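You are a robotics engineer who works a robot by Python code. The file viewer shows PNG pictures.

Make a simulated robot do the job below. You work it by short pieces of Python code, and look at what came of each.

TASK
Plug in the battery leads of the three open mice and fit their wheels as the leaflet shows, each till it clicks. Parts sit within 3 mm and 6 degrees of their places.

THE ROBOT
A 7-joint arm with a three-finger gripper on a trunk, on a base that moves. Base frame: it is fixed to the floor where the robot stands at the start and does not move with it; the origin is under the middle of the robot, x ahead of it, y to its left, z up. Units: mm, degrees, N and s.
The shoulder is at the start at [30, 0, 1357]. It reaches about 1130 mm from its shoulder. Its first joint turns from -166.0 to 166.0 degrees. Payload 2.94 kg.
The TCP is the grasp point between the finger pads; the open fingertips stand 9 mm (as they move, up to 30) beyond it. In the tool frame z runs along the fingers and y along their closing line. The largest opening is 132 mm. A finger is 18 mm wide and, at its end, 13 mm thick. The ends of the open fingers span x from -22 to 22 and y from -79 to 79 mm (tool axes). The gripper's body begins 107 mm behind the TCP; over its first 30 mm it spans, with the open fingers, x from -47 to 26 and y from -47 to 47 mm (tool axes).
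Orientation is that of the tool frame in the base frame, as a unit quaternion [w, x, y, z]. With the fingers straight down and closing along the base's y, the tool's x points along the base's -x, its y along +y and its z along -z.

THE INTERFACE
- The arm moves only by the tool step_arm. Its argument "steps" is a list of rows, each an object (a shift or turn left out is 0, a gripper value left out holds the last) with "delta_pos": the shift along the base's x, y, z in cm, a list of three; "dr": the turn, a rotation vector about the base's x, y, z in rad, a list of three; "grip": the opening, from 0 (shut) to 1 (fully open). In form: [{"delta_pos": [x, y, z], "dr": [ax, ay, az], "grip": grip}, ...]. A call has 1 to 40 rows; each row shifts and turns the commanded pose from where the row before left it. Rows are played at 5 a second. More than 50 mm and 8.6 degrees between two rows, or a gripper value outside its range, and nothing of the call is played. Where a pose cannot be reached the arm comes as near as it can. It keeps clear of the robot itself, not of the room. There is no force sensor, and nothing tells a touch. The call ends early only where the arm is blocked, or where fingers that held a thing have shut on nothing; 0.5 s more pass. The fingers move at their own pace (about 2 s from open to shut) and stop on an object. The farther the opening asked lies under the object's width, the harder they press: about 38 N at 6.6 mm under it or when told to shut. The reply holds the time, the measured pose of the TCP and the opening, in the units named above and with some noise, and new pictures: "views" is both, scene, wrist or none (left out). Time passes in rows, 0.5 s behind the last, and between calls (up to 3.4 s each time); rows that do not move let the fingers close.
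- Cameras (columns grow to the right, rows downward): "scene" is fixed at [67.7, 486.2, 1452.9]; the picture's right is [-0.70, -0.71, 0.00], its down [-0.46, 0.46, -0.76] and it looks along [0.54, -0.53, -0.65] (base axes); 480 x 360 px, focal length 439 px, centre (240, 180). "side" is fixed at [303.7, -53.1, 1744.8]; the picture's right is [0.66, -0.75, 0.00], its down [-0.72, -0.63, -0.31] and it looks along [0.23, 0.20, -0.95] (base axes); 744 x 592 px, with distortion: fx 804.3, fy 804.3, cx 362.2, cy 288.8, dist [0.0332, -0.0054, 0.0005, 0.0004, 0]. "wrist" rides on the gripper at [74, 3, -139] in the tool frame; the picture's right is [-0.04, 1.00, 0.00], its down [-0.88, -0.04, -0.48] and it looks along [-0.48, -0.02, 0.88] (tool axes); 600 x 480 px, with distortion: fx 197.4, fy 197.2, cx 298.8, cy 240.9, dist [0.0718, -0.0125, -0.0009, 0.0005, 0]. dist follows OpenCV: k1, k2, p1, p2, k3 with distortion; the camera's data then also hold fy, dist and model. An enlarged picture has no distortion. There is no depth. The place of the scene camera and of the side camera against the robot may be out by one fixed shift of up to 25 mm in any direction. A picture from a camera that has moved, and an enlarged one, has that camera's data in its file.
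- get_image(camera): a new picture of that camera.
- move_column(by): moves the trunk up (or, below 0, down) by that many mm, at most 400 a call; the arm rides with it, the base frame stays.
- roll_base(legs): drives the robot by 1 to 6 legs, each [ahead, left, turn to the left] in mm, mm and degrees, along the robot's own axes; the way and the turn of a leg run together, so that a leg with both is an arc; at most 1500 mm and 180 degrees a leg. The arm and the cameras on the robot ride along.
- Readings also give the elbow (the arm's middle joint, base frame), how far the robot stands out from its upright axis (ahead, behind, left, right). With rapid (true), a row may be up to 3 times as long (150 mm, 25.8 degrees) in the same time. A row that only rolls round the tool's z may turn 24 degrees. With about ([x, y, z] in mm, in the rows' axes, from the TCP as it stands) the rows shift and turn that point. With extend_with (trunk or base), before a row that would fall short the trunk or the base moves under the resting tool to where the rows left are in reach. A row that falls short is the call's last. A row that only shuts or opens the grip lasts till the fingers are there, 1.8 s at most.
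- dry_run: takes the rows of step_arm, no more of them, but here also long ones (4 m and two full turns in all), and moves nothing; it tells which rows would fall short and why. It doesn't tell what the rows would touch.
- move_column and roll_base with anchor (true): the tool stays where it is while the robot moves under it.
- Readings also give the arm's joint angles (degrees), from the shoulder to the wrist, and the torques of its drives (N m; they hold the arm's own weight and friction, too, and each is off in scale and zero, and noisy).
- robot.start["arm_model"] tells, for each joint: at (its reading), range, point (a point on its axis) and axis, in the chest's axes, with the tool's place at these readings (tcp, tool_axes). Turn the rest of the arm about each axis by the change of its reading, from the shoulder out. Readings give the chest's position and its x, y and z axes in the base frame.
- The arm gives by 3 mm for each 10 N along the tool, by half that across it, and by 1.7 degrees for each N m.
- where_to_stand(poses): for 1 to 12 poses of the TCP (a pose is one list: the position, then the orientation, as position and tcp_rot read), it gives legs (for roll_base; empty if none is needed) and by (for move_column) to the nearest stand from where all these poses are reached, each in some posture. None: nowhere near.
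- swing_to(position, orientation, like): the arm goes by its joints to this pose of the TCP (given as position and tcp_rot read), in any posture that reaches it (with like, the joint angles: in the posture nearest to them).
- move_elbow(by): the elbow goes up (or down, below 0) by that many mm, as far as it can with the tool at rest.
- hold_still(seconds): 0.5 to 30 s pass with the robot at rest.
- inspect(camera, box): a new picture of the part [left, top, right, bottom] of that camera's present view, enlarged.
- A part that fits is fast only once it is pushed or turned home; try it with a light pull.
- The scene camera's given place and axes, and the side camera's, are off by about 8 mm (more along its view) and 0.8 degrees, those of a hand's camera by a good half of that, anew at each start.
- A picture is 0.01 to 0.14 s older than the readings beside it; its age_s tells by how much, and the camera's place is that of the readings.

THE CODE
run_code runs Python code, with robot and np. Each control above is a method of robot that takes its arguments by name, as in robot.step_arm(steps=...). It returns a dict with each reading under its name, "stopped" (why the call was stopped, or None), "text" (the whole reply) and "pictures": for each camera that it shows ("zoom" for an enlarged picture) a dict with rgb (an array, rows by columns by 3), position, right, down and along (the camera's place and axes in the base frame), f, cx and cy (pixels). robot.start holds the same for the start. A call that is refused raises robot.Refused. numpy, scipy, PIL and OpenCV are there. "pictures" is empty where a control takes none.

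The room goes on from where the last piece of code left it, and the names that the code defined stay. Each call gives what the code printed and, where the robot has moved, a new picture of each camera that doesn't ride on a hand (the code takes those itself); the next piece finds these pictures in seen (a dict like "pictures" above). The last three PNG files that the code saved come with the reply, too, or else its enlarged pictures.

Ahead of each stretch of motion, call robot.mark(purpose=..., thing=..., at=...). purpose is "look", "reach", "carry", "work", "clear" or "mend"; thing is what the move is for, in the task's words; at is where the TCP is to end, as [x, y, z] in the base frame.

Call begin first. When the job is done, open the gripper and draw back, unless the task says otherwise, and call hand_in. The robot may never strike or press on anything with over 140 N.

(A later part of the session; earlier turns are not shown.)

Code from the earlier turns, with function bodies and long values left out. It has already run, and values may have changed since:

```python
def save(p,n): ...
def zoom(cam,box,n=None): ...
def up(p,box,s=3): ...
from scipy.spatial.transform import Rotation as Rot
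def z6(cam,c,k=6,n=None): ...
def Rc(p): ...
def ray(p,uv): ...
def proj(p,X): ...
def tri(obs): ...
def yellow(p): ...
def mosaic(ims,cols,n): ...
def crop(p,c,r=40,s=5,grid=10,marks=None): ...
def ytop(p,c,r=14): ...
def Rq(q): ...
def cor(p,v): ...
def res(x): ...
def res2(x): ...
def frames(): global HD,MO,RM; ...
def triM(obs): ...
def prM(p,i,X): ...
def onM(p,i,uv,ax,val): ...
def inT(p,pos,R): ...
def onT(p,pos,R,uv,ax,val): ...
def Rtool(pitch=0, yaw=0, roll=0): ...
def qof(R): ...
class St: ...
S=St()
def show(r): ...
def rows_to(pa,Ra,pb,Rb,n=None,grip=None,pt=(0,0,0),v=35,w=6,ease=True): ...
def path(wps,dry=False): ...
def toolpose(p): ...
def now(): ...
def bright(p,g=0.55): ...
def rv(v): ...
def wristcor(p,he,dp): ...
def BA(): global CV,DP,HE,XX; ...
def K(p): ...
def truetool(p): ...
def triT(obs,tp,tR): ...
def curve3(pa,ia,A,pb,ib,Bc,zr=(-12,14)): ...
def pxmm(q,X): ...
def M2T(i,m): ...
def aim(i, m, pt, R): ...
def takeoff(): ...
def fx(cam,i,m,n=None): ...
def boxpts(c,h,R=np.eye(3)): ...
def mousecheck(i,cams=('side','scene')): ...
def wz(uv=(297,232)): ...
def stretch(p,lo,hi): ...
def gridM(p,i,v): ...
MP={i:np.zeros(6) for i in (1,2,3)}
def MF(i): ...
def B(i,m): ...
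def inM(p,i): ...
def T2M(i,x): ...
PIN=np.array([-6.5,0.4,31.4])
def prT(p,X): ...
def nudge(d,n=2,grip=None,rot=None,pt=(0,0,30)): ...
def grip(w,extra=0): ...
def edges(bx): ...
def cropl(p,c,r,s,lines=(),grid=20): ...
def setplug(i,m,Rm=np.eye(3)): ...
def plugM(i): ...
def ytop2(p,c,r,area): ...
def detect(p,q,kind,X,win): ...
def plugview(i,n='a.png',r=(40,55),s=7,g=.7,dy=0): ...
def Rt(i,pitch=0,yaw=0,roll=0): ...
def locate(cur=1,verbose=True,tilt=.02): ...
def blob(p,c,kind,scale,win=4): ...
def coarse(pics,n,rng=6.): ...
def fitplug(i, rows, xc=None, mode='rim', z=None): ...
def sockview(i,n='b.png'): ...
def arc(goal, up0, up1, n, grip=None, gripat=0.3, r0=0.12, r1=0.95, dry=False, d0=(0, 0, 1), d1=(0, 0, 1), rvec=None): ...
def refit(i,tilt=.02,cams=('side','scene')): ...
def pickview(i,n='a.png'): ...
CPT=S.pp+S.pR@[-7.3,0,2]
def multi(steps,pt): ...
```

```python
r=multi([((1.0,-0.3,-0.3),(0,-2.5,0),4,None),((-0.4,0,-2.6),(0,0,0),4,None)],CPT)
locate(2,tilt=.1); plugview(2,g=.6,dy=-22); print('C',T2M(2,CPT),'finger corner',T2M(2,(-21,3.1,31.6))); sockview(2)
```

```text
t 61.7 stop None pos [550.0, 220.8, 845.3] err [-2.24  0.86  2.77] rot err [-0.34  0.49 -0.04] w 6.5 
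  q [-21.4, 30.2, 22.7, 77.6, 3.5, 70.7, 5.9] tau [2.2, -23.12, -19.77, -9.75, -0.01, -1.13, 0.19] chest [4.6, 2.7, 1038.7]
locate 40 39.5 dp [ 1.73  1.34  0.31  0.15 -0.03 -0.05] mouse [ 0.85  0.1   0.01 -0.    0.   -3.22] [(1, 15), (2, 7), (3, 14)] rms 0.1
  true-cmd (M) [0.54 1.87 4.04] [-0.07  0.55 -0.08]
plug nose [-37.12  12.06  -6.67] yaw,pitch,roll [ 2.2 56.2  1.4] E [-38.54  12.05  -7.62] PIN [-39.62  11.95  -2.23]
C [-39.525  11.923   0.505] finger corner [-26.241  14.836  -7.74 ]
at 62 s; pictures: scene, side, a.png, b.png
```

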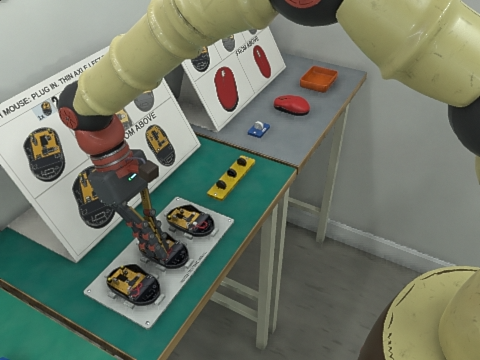

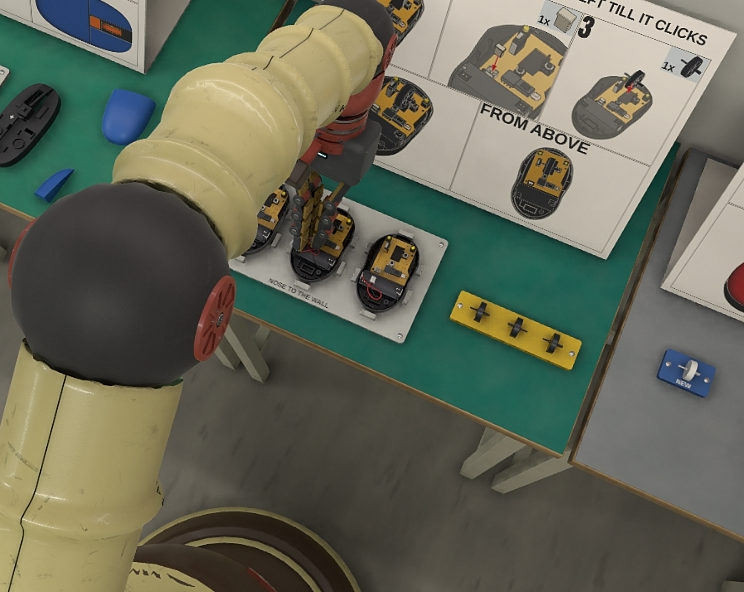

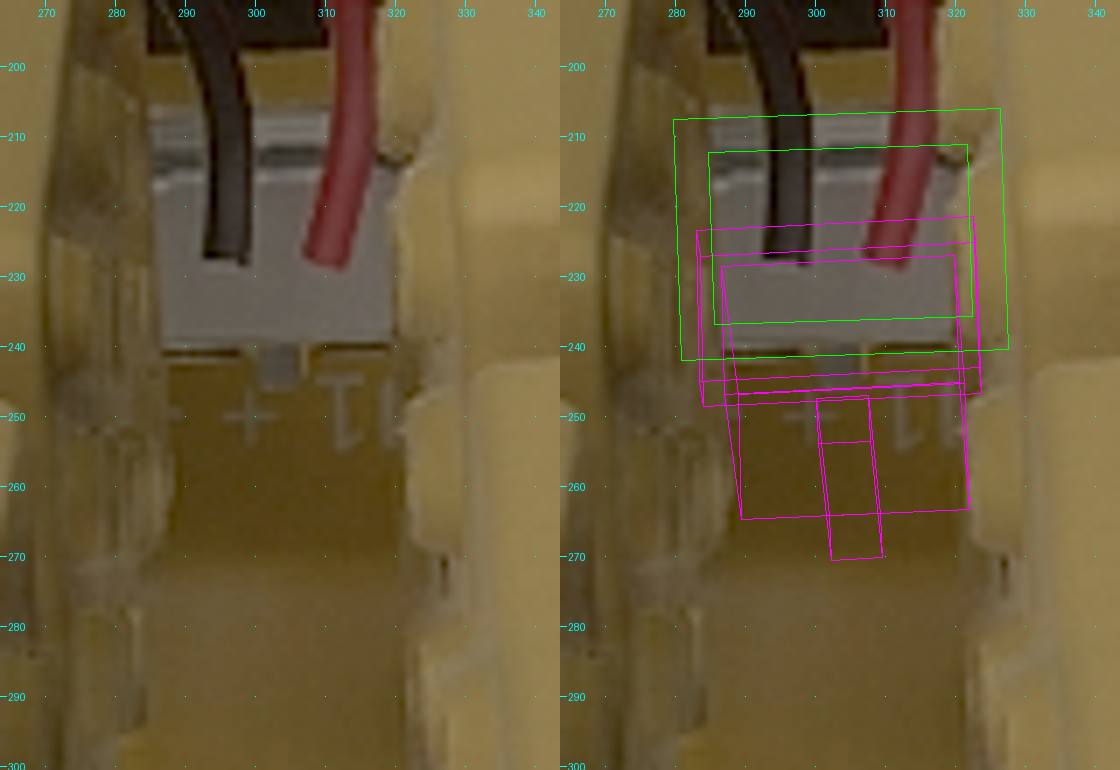

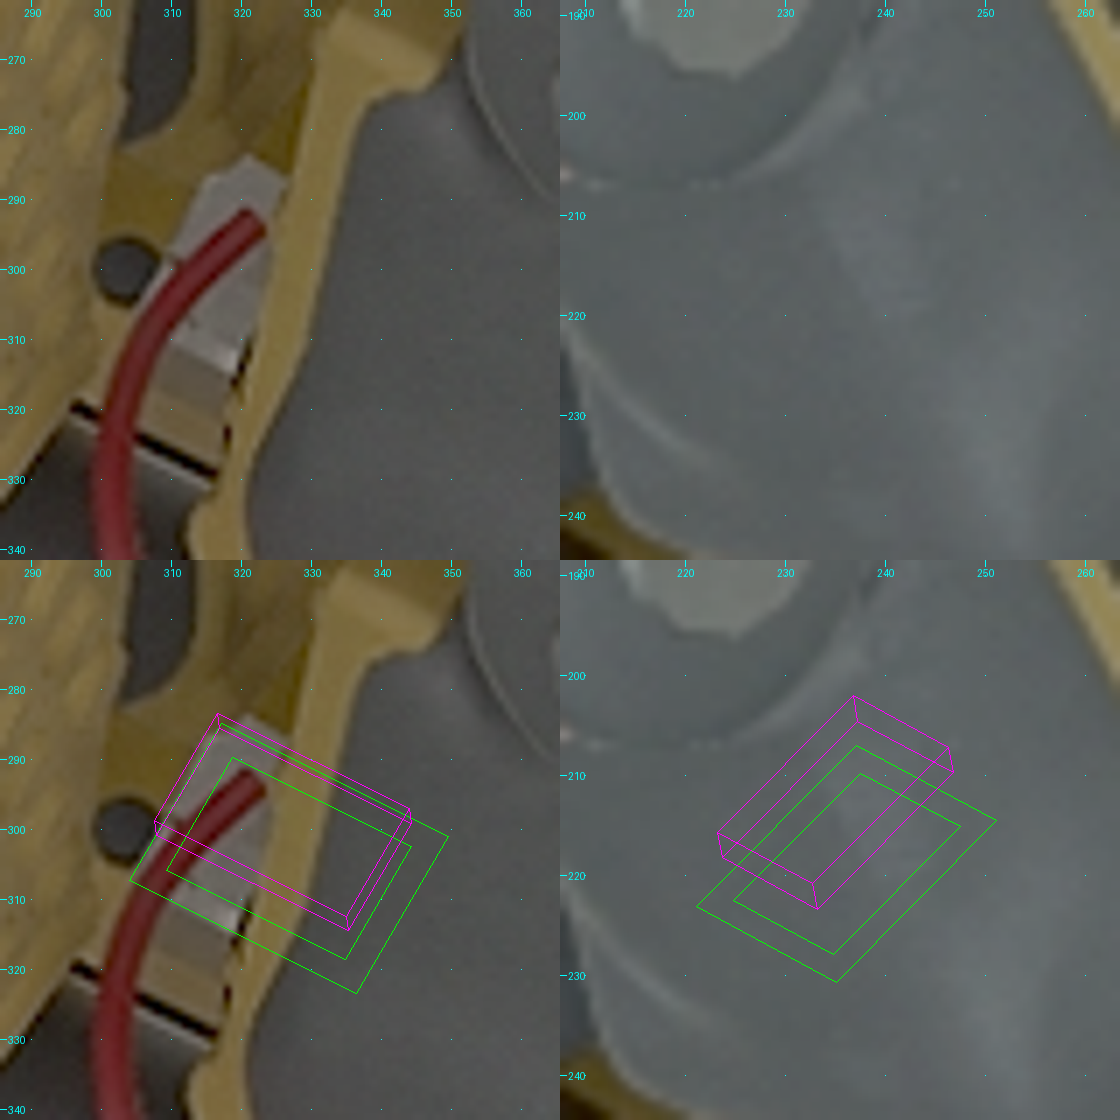

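```python
r=multi([((-1.7,0,-0.8),(0,0,0),4,None)],CPT)
locate(2,tilt=.1); plugview(2,'b.png',g=.6,dy=-22); print('C',T2M(2,CPT),'finger corner',T2M(2,(-21,3.1,31.6)))
r=multi([((0,0,4.0),(0,0,0),4,None)],CPT)
locate(2,tilt=1.5); plugview(2,g=.6,dy=-22); print('C',T2M(2,CPT),'finger corner',T2M(2,(-21,3.1,31.6)))
```

```text
t 62.8 stop None pos [549.6, 220.9, 845.3] err [-1.    1.44  3.57] rot err [-0.29  0.02 -0.05] w 6.5 
  q [-21.5, 29.8, 22.8, 78.0, 3.4, 70.2, 6.0] tau [0.89, -23.52, -17.87, -7.52, 0.63, -0.21, 0.19] chest [5.3, 2.7, 1038.7]
locate 41 39.9 dp [2.26 0.04 0.26 0.02 0.04 0.08] mouse [ 0.83  0.12  0.   -0.    0.01 -3.19] [(1, 14), (2, 7), (3, 15)] rms 0.09
  true-cmd (M) [2.   1.96 4.85] [-0.17  0.28 -0.07]
plug nose [-37.3   12.12  -6.62] yaw,pitch,roll [ 2.  55.9  1.3] E [-38.71  12.11  -7.57] PIN [-39.81  12.01  -2.19]
C [-39.736  11.989   0.544] finger corner [-26.41   14.884  -7.64 ]
t 63.9 stop None pos [549.5, 220.6, 846.8] err [-1.1   1.14  1.07] rot err [-0.28  0.13  0.06] w 6.5 
  q [-21.5, 29.6, 22.8, 78.1, 3.3, 70.3, 6.0] tau [1.11, -27.03, -21.72, -9.85, 0.9, 0.59, 0.07] chest [5.4, 3.9, 1039.0]
locate 42 40.1 dp [ 3.12 -1.35 -0.01 -0.01 -0.03  0.02] mouse [ 0.87  0.23  0.86 -0.33 -0.04 -2.97] [(1, 15), (2, 6), (3, 14)] rms 0.1
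  true-cmd (M) [1.84 2.12 1.87] [-0.23  0.19 -0.  ]
plug nose [-37.45  12.13  -6.38] yaw,pitch,roll [ 2.2 55.8  1.7] E [-38.86  12.13  -7.34] PIN [-39.97  12.02  -1.95]
C [-39.89   11.978   0.779] finger corner [-26.554  14.875  -7.386]
at 64 s; pictures: scene, side, b.png, a.png
```

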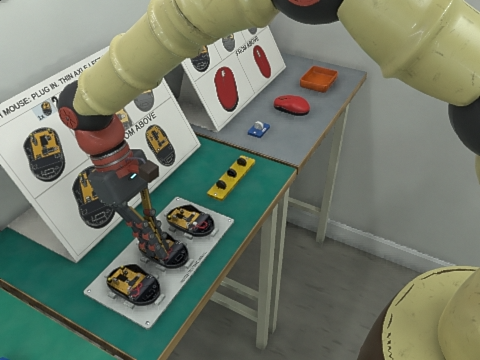

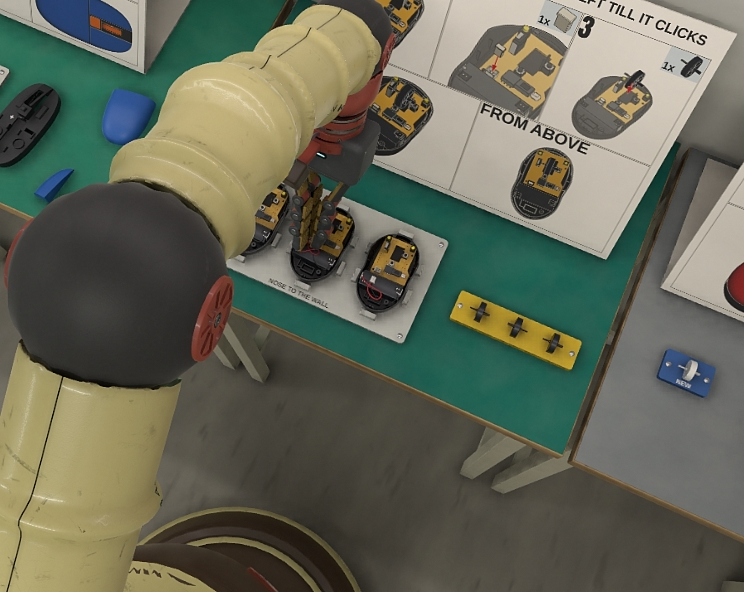

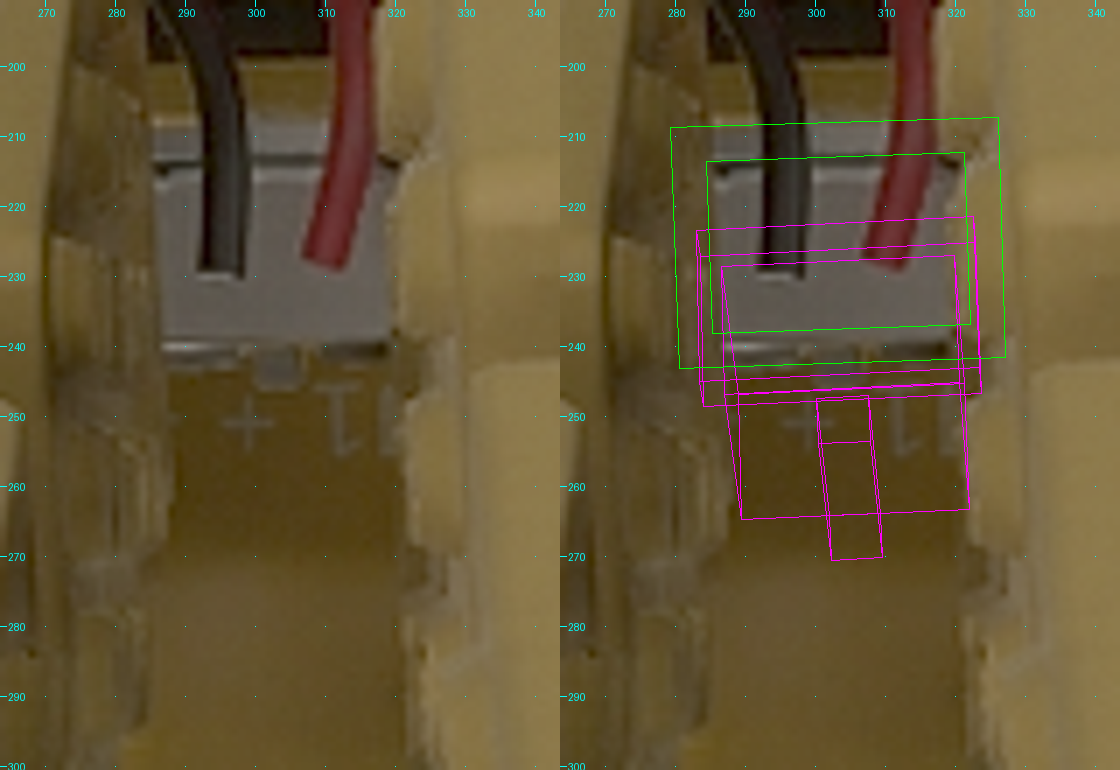

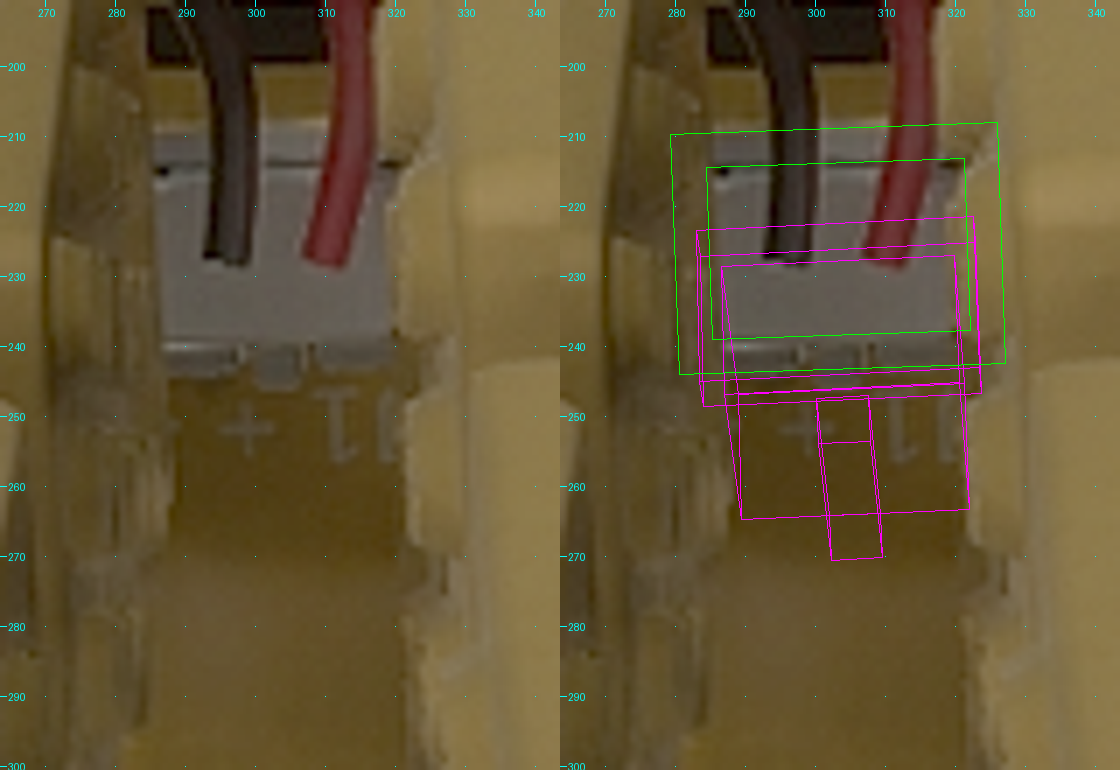

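```python
robot.mark(purpose='clear',thing='battery lead plug of the middle mouse',at=(S.pos+[0,0,22]).tolist())
r=multi([((0,0,-1.0),(0,0,0),2,None),((0,-0.3,0),(0,0,0),4,9.6)],CPT)
S.off=RM@np.array([-1.5,1.9,3.0]); S.oR=np.eye(3); MP[2][2:5]=0
g=aim(3,(-62.7,10.7,9),PIN,Rt(3,8))
robot.mark(purpose='reach',thing='battery lead plug of the right mouse',at=(g['p']-[0,0,5.5]).tolist())
r=arc(g,36,22,16)
S.sd,S.sc=refit(2); sockview(2)
locate(3); print(T2M(3,PIN)); pickview(3)
```

```text
t 65.4 stop None pos [547.5, 221.5, 846.0] err [-3.19  2.33  1.27] rot err [-0.23 -0.09  0.18] w 10.1 
  q [-21.5, 29.3, 23.0, 78.4, 3.4, 69.9, 6.0] tau [1.88, -26.38, -21.08, -9.55, 0.38, 0.55, 0.02] chest [5.3, 4.0, 1039.0]
t 68.9 stop None pos [537.7, 125.9, 853.2] err [-2.21  1.91 -0.1 ] rot err [ 0.01  0.13 -0.09] w 10.1 
  q [-13.7, 4.2, 33.4, 102.7, 0.4, 31.5, -2.7] tau [1.34, -17.3, -19.44, -9.98, 0.32, -0.79, 0.17] chest [3.9, 1.0, 1039.8]
mouse 2 [-0.49  0.49 -0.   -0.    0.   -0.07] 12 0.15
locate 43 54.3 dp [ 0.54  1.17  0.85 -0.03  0.01 -0.02] mouse [-0.01  0.01  0.    0.    0.   -0.04] [(1, 17), (2, 22), (3, 12)] rms 0.16
  true-cmd (M) [-0.79  2.7   2.42] [-0.1   0.12 -0.17]
[-61.993  11.448   8.4  ]
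at 69 s; pictures: scene, side, b.png, a.png
```

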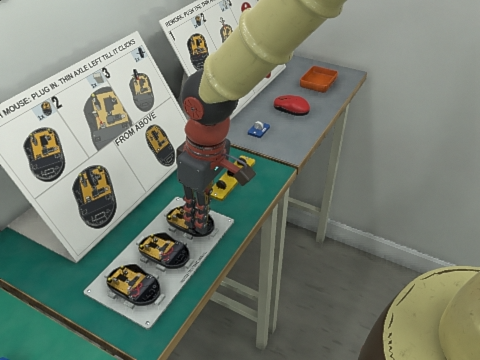

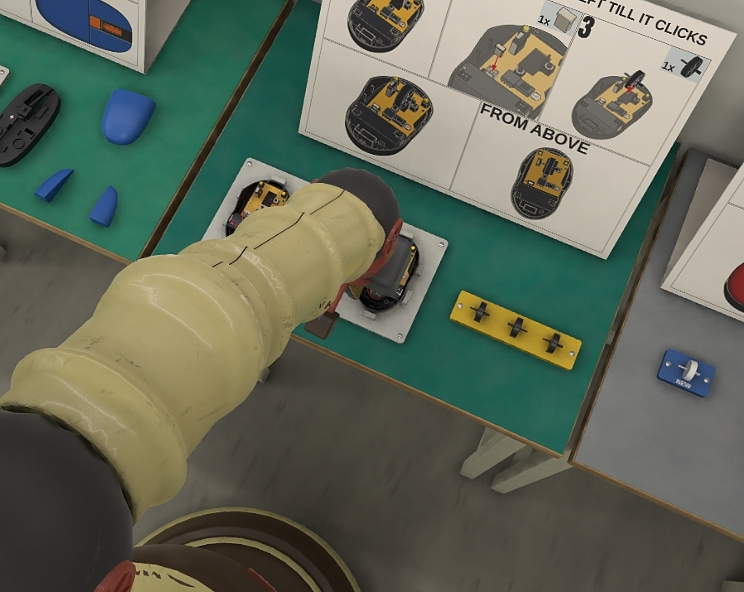

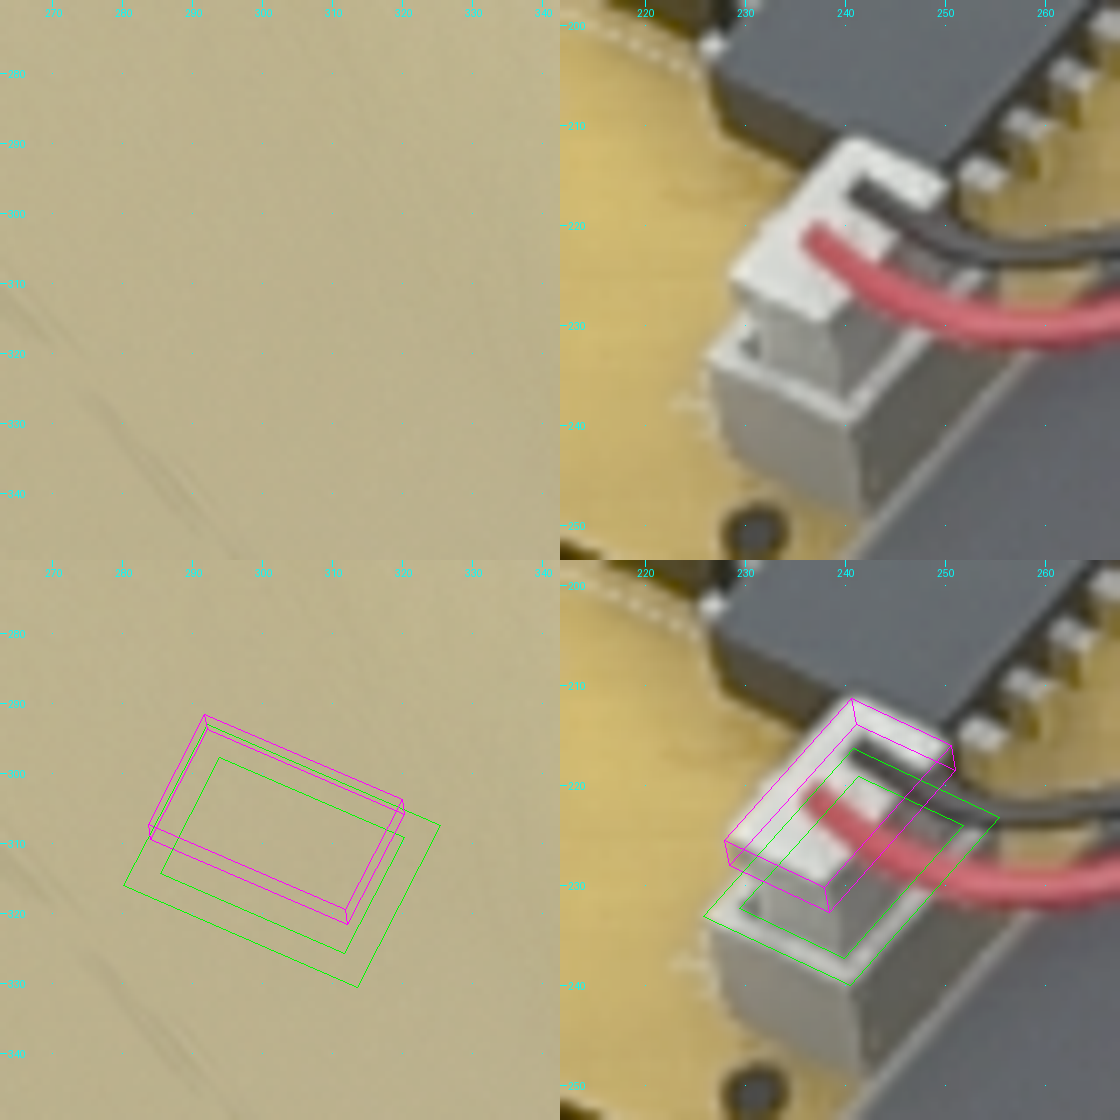

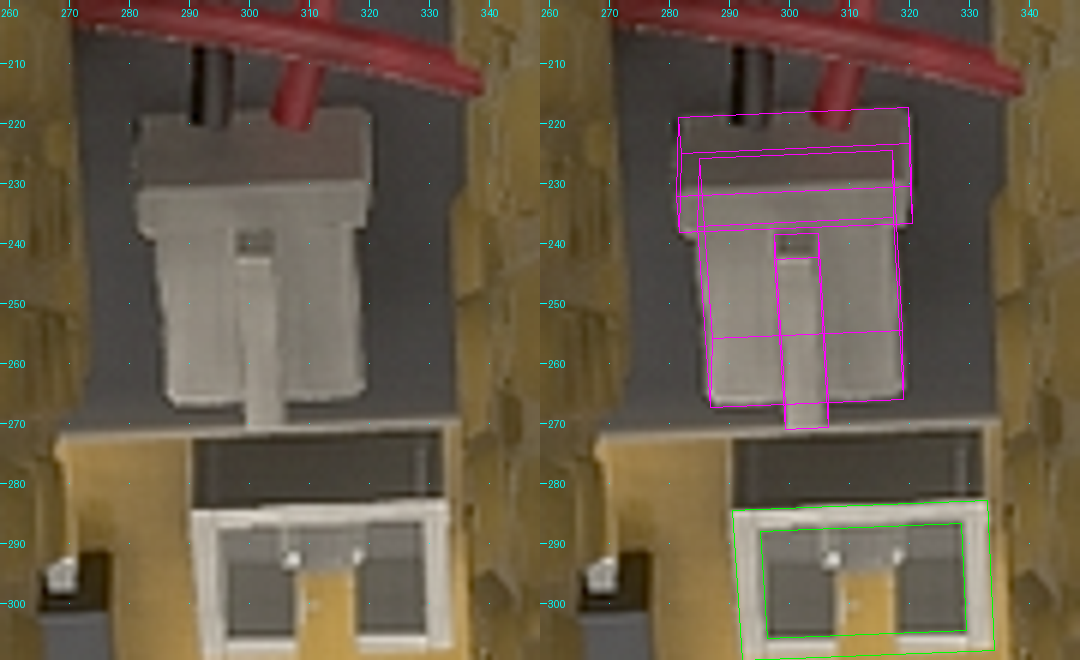

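```python
takeoff()
r=path([aim(3,(-62.9,10.4,3.1),PIN,Rt(3,8))|dict(n=5)])
locate(3); P=T2M(3,PIN); print(P); pickview(3,'b.png')
if P[2]<3.8 and abs(P[0]+62.6)<.7 and abs(P[1]-10.9)<.9:
    r=grip(5.1,2); locate(3); print(T2M(3,PIN)); pickview(3)
```

```text
t 70.3 stop None pos [537.9, 124.2, 850.3] err [-1.39  1.58  2.34] rot err [-0.2  -0.03 -0.23] w 10.1 
  q [-13.5, 4.4, 33.8, 102.8, 0.7, 30.7, -3.2] tau [2.65, -15.82, -17.53, -7.81, 0.26, -0.5, 0.12] chest [3.5, 1.0, 1039.9]
locate 44 53.5 dp [ 1.07 -0.37  1.43 -0.08 -0.07  0.04] mouse [ 0.28 -0.66 -0.    0.    0.    0.17] [(1, 16), (2, 21), (3, 11)] rms 0.15
  true-cmd (M) [-0.25  2.11  3.39] [-0.09  0.08 -0.28]
[-62.597  10.533   4.065]
at 70 s; pictures: scene, side, b.png
```

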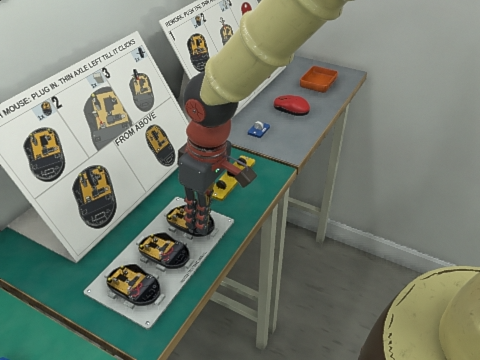

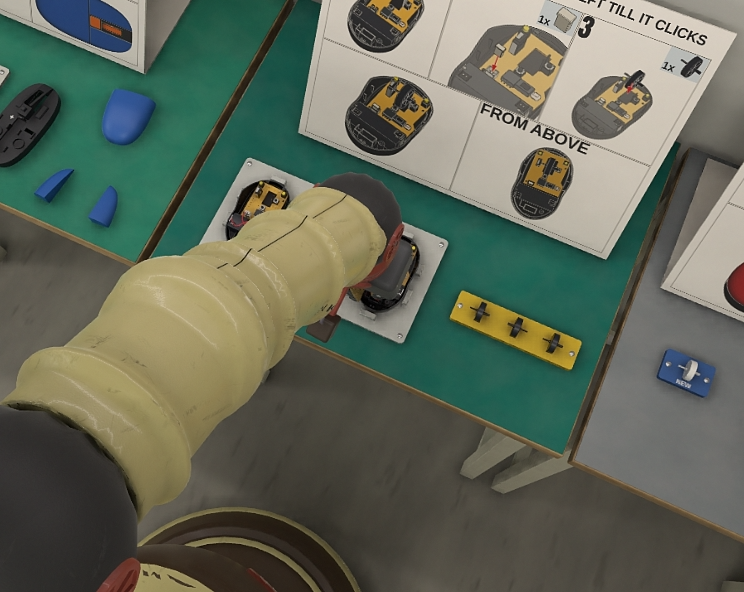

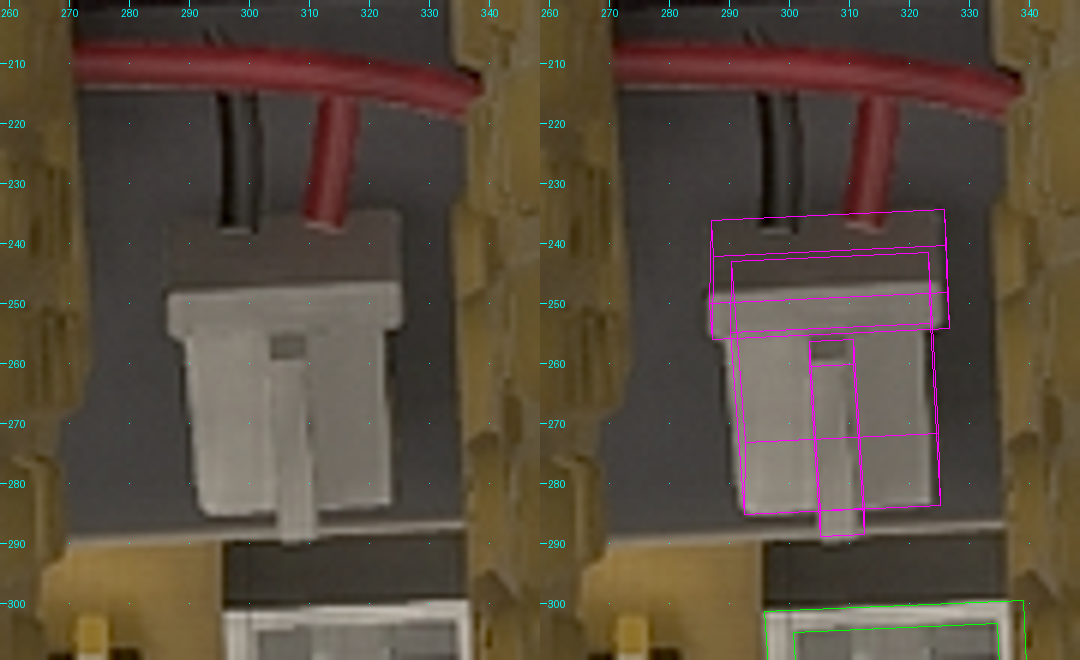

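```python
r=grip(5.0,2); locate(3); print(T2M(3,PIN)); pickview(3)
```

```text
t 71.5 stop None pos [536.7, 125.6, 848.9] err [-2.59  2.98  0.94] rot err [ 0.02 -0.   -0.08] w 6.4 
  q [-13.5, 4.3, 33.8, 102.9, 1.1, 30.6, -3.6] tau [3.62, -16.1, -17.92, -8.34, -0.23, -0.48, 0.14] chest [3.5, 1.4, 1039.8]
locate 45 54.6 dp [ 1.51  1.2  -0.3   0.07 -0.16 -0.05] mouse [ 0.   -0.76 -0.    0.    0.    0.76] [(1, 15), (2, 19), (3, 15)] rms 0.17
  true-cmd (M) [-0.68  3.45  3.14] [ 0.08  0.03 -0.23]
[-62.632  12.193   3.827]
at 72 s; pictures: scene, side, a.png
```

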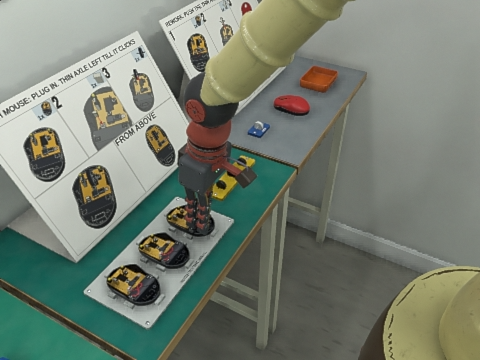

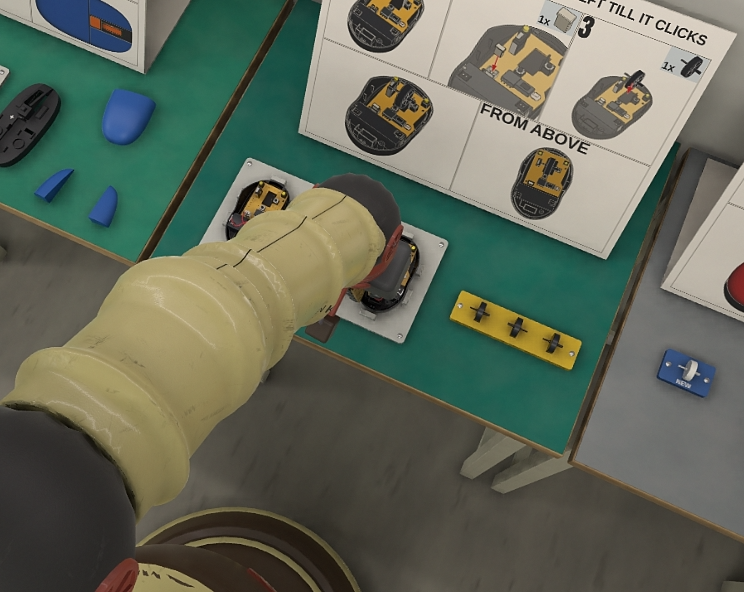

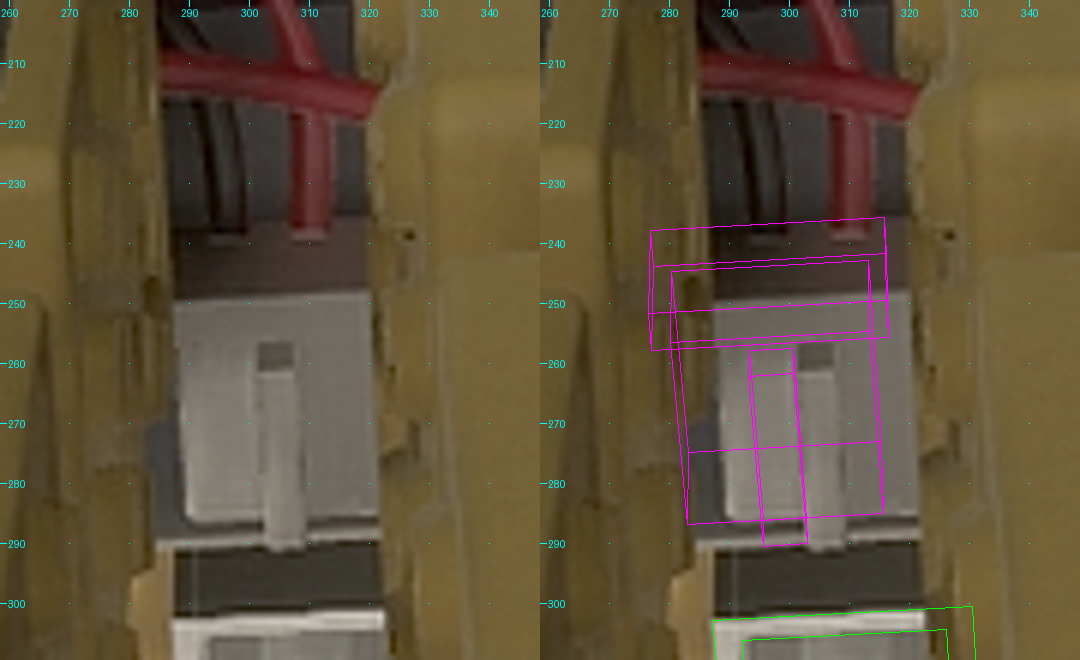

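```python
setplug(3,(-54.95,12.15,3.6)); print(S.pp)
S.off=RM@np.array([2.0,2.0,1.9]); S.oR=rv(RM@[-.1,-.1,-.2]); Ept=S.pp+S.pR@[0,0,-1.7]
g=aim(3,(-42.6,11.9,-0.3),Ept,Rt(3,-36,-0.7))
robot.mark(purpose='carry',thing='battery lead plug of the right mouse',at=g['p'].tolist())
g['pt']=PIN
r=arc(g,14,11,14,r0=.1,r1=.95)
locate(3); plugview(3,g=.6,dy=5); print('finger corner',T2M(3,(-21,3.1,31.6)),T2M(3,(-21,16.1,31.6)))
```

```text
[-14.073   0.471  32.707]
t 74.8 stop None pos [573.2, 136.3, 851.2] err [-1.53  1.93  0.36] rot err [-0.39 -0.04  0.06] w 6.4 
  q [-14.7, 40.2, 18.6, 68.4, -1.3, 88.6, -1.4] tau [1.5, -29.67, -21.14, -10.25, 0.34, 1.14, 0.11] chest [5.9, 2.8, 1038.9]
locate 46 43.6 dp [ 2.38  1.96 -0.64  0.02  0.02  0.01] mouse [-0.05 -0.63 -0.    0.    0.    0.84] [(1, 21), (2, 23), (3, 13)] rms 0.17
  true-cmd (M) [2.46 2.66 1.99] [-0.35  0.16  0.04]
plug nose [-40.9   12.36   0.98] yaw,pitch,roll [ 0.4 44.4  0.3] E [-42.09  12.36  -0.24] PIN [-46.24  12.36   6.51]
finger corner [-34.638  14.912  -2.236] [-34.514  27.911  -2.291]
at 75 s; pictures: scene, side, a.png
```

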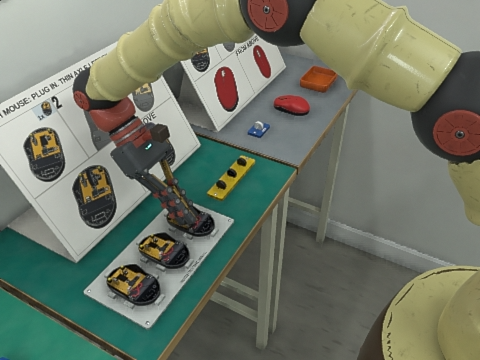

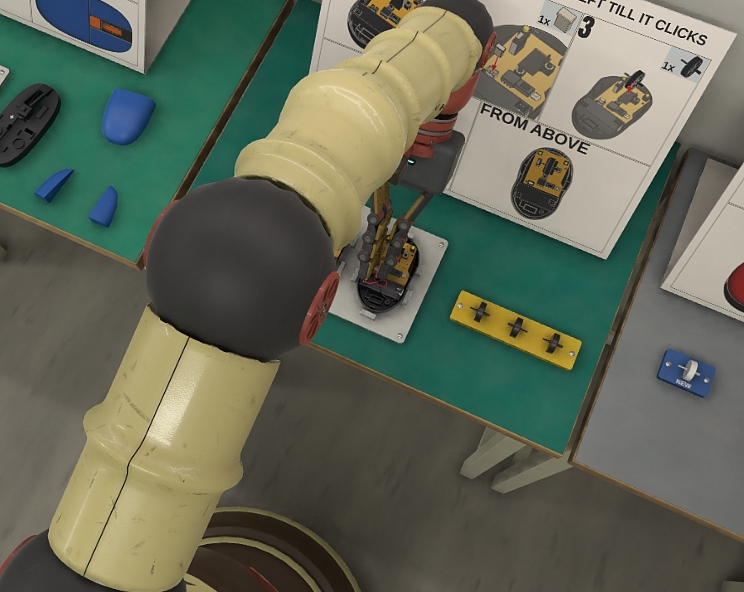

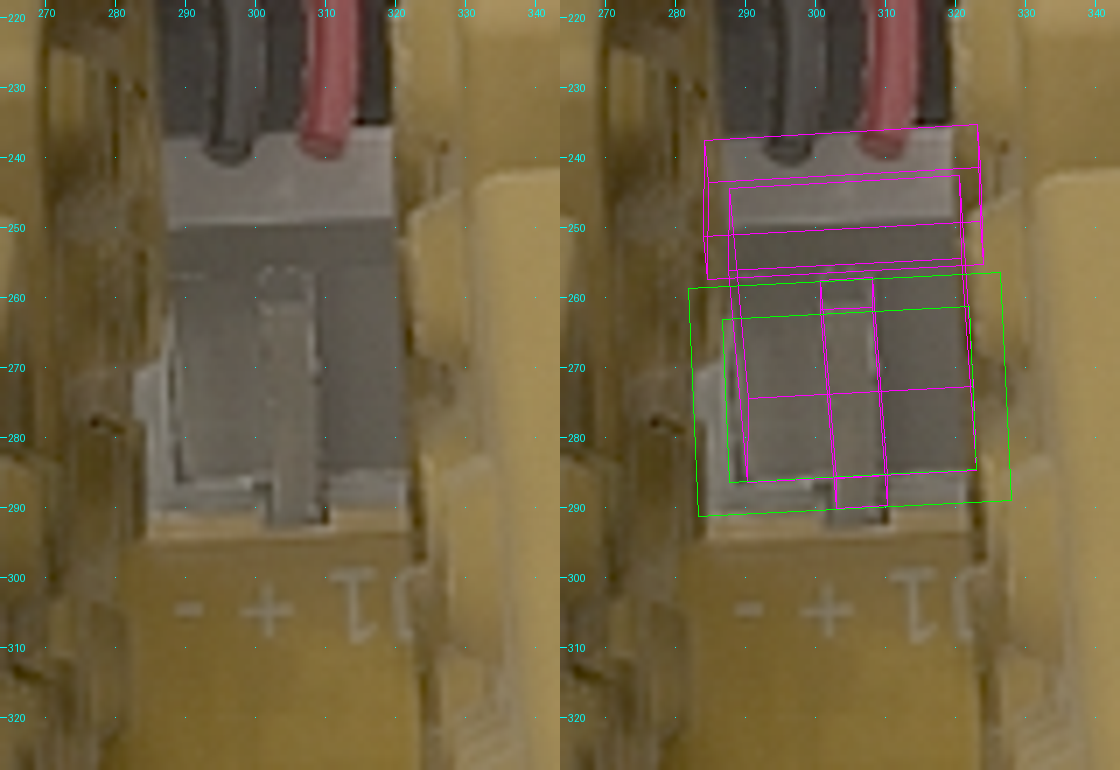

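```python
r=nudge((0,-0.6,-4.4),5)
locate(3); plugview(3,'b.png',g=.6)
m,R=plugM(3); E=m+R@[0,0,-1.7]
if E[2]<-4.1 and abs(E[1]-12)<.5:
    robot.mark(purpose='work',thing='battery lead plug of the right mouse',at=(S.pos+RM@[6,0,-3]).tolist())
    r=multi([((2.0,0.2,-0.1),(0,0,0),3,None),((2.6,0.4,-1.3),(0,0,-1),4,None)],PIN)
    locate(3,tilt=.3); plugview(3,g=.6,dy=-10); print('finger corner',T2M(3,(-21,3.1,31.6)))
```

```text
t 76.0 stop None pos [572.2, 135.1, 848.3] err [-2.7   1.3   1.86] rot err [-0.34 -0.14  0.17] w 6.4 
  q [-14.6, 40.4, 18.8, 68.4, -1.3, 88.2, -1.4] tau [1.81, -29.42, -22.02, -10.09, 0.29, 1.25, 0.11] chest [5.9, 2.8, 1038.9]
locate 47 43.4 dp [ 2.02  2.75 -0.97  0.07 -0.06  0.01] mouse [-0.09 -0.66 -0.01 -0.    0.    1.01] [(1, 21), (2, 22), (3, 10)] rms 0.2
  true-cmd (M) [2.36 2.8  2.14] [-0.32  0.08  0.02]
plug nose [-40.93  11.93  -3.25] yaw,pitch,roll [ 0.3 44.3  0.4] E [-42.11  11.94  -4.47] PIN [-46.27  11.95   2.27]
t 77.5 stop None pos [574.3, 135.5, 848.2] err [-4.91  0.07  3.16] rot err [-0.21  0.32  0.26] w 6.4 
  q [-14.3, 41.3, 18.4, 67.4, -0.7, 89.0, -1.0] tau [2.0, -27.53, -21.32, -10.96, 0.24, -0.86, 0.14] chest [4.4, 2.4, 1037.7]
locate 48 41.7 dp [ 3.25  1.3  -0.93 -0.02 -0.03 -0.05] mouse [ 0.83 -0.42 -0.16 -0.08  0.13  0.71] [(1, 22), (2, 23), (3, 10)] rms 0.16
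  true-cmd (M) [-0.12  2.69  3.66] [-0.05  0.4   0.03]
plug nose [-39.85  12.12  -3.01] yaw,pitch,roll [-0.1 44.5  0.8] E [-41.05  12.15  -4.22] PIN [-45.18  12.17   2.53]
finger corner [-33.558  14.598  -6.222]
at 78 s; pictures: scene, side, b.png, a.png
```

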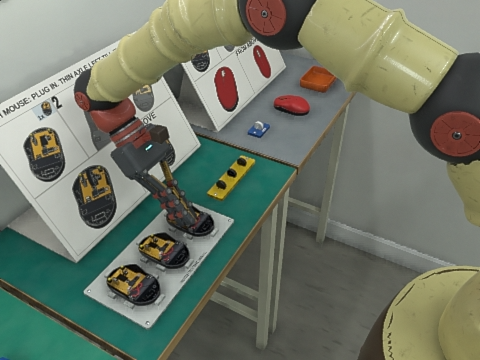

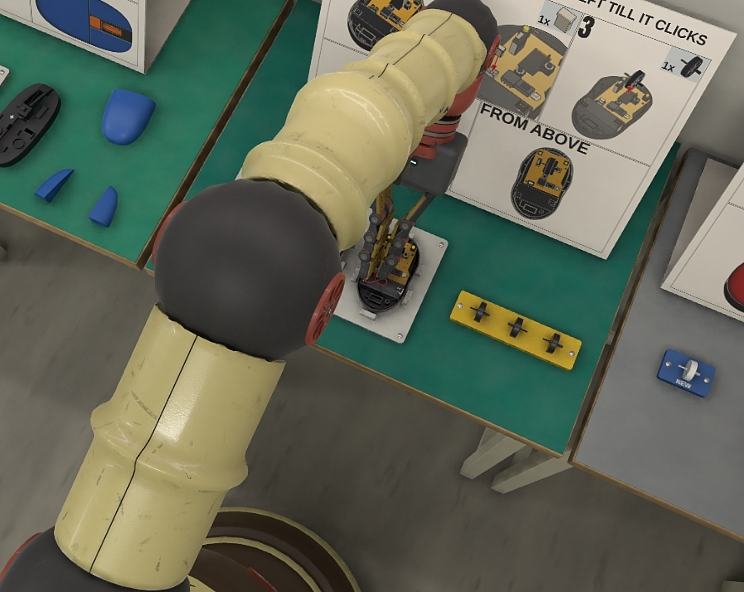

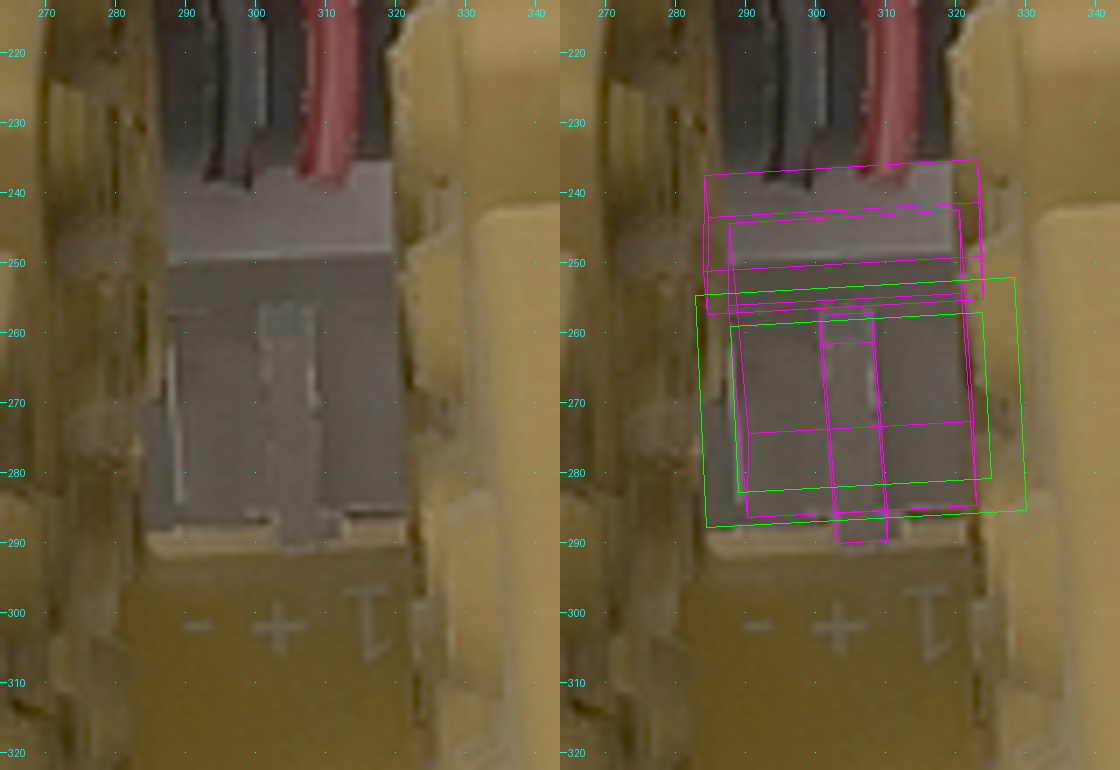

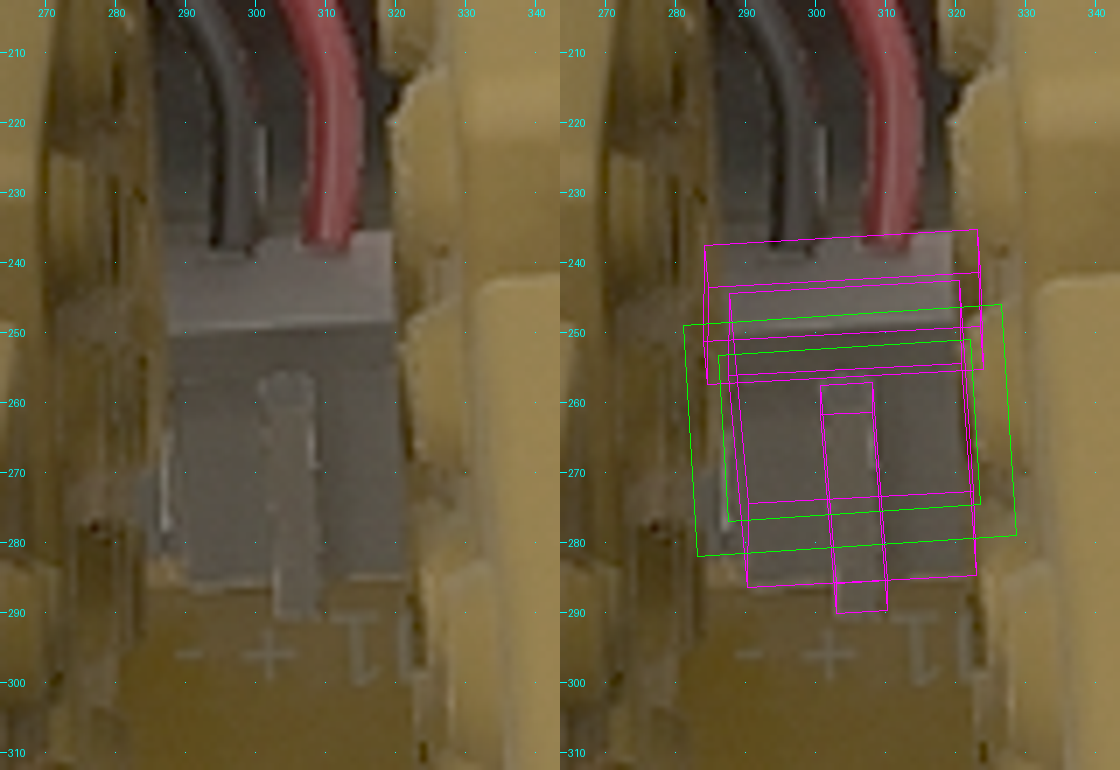

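```python
r=multi([((1.7,0.2,-1.0),(0,0,0),4,None)],PIN)
locate(3,tilt=.3); plugview(3,g=.6,dy=-10); print('finger corner',T2M(3,(-21,3.1,31.6)))
```

```text
t 78.6 stop None pos [578.2, 137.7, 847.4] err [-2.58  1.6   3.36] rot err [-0.36  0.3   0.18] w 6.4 
  q [-14.4, 41.8, 18.2, 66.9, -0.7, 89.4, -0.9] tau [0.52, -26.11, -20.42, -10.24, 0.65, -1.27, 0.15] chest [4.3, 2.2, 1037.7]
locate 49 43.5 dp [ 2.77  1.41 -0.49  0.01  0.02  0.04] mouse [ 0.78 -0.34 -0.03 -0.2   0.22  0.49] [(1, 21), (2, 22), (3, 6)] rms 0.15
  true-cmd (M) [0.89 2.55 4.71] [-0.12  0.44  0.02]
plug nose [-37.16  12.06  -3.05] yaw,pitch,roll [ 0.2 44.4  0.9] E [-38.35  12.08  -4.27] PIN [-42.49  12.08   2.49]
finger corner [-30.866  14.566  -6.255]
at 79 s; pictures: scene, side, a.png
```

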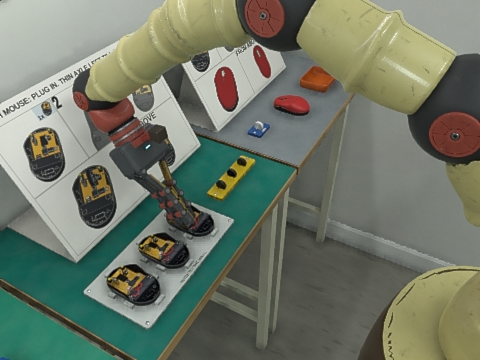

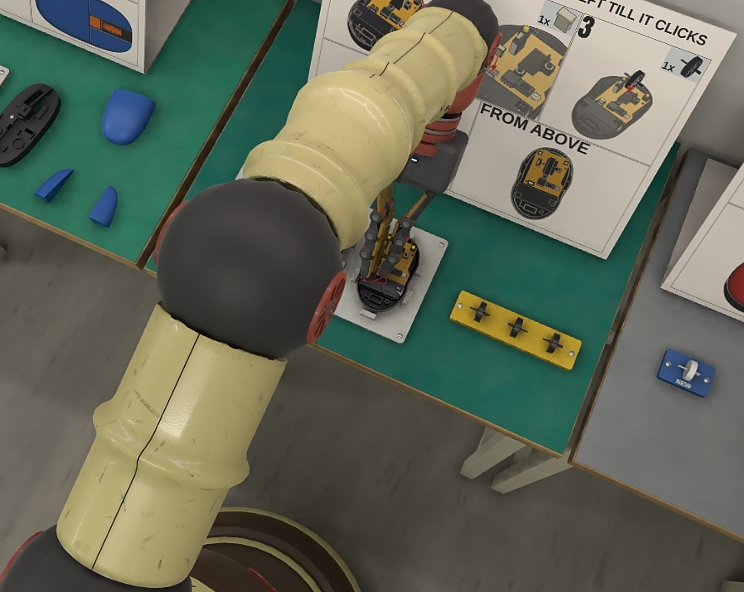

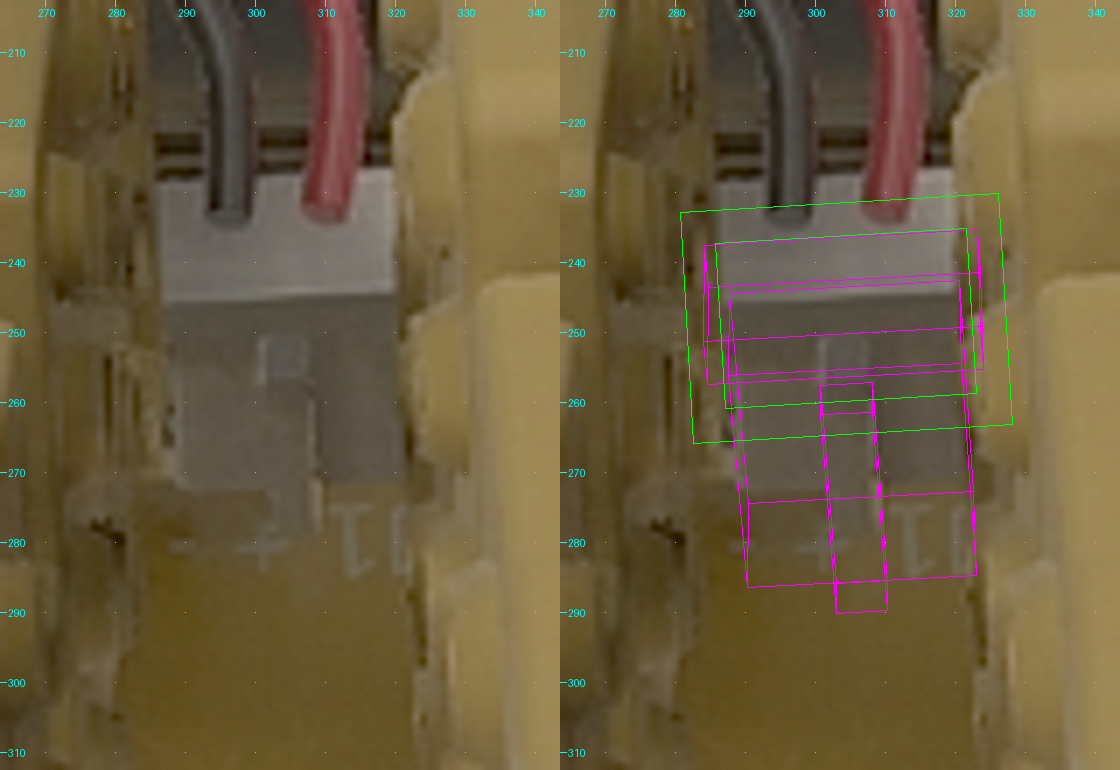

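```python
fitplug(3,(227.3,245,256.5,272,278.5),304.1); print(Rot.from_matrix(plugM(3)[1]).as_euler('ZYX',degrees=True))
r=multi([((1.3,0,-0.1),(0,0,0),3,None)],PIN)
locate(3,tilt=.3); plugview(3,g=.6,dy=-15); print('finger corner',T2M(3,(-21,3.1,31.6)))
```

```text
fit res [-1.4  1.2 -0.5  0.5  0.2 -0.  -0. ] | top back corner tool [-5.94  0.36 28.99] M [-41.51  12.02   4.76] nose top edge [-38.18  12.07  -1.75]
[ 0.674 60.607  1.321]
t 79.4 stop None pos [579.2, 137.8, 848.3] err [-2.83  1.34  4.36] rot err [-0.16  0.22  0.01] w 6.4 
  q [-14.4, 42.0, 18.1, 66.7, -0.7, 89.4, -0.9] tau [0.76, -26.67, -19.55, -9.31, 0.56, -1.09, 0.16] chest [4.6, 2.3, 1037.7]
locate 50 34.5 dp [ 4.02  1.83 -0.32  0.15 -0.12  0.01] mouse [ 0.65 -0.29  0.02 -0.29  0.14  0.24] [(1, 21), (2, 12), (3, 10)] rms 0.24
  true-cmd (M) [1.35 2.98 4.38] [-0.06  0.33  0.07]
plug nose [-37.8   12.48  -3.03] yaw,pitch,roll [ 1.3 60.6  1.6] E [-39.28  12.49  -3.86] PIN [-40.62  12.44   2.04]
finger corner [-29.009  15.01   -6.691]
at 83 s; pictures: scene, side, a.png
```

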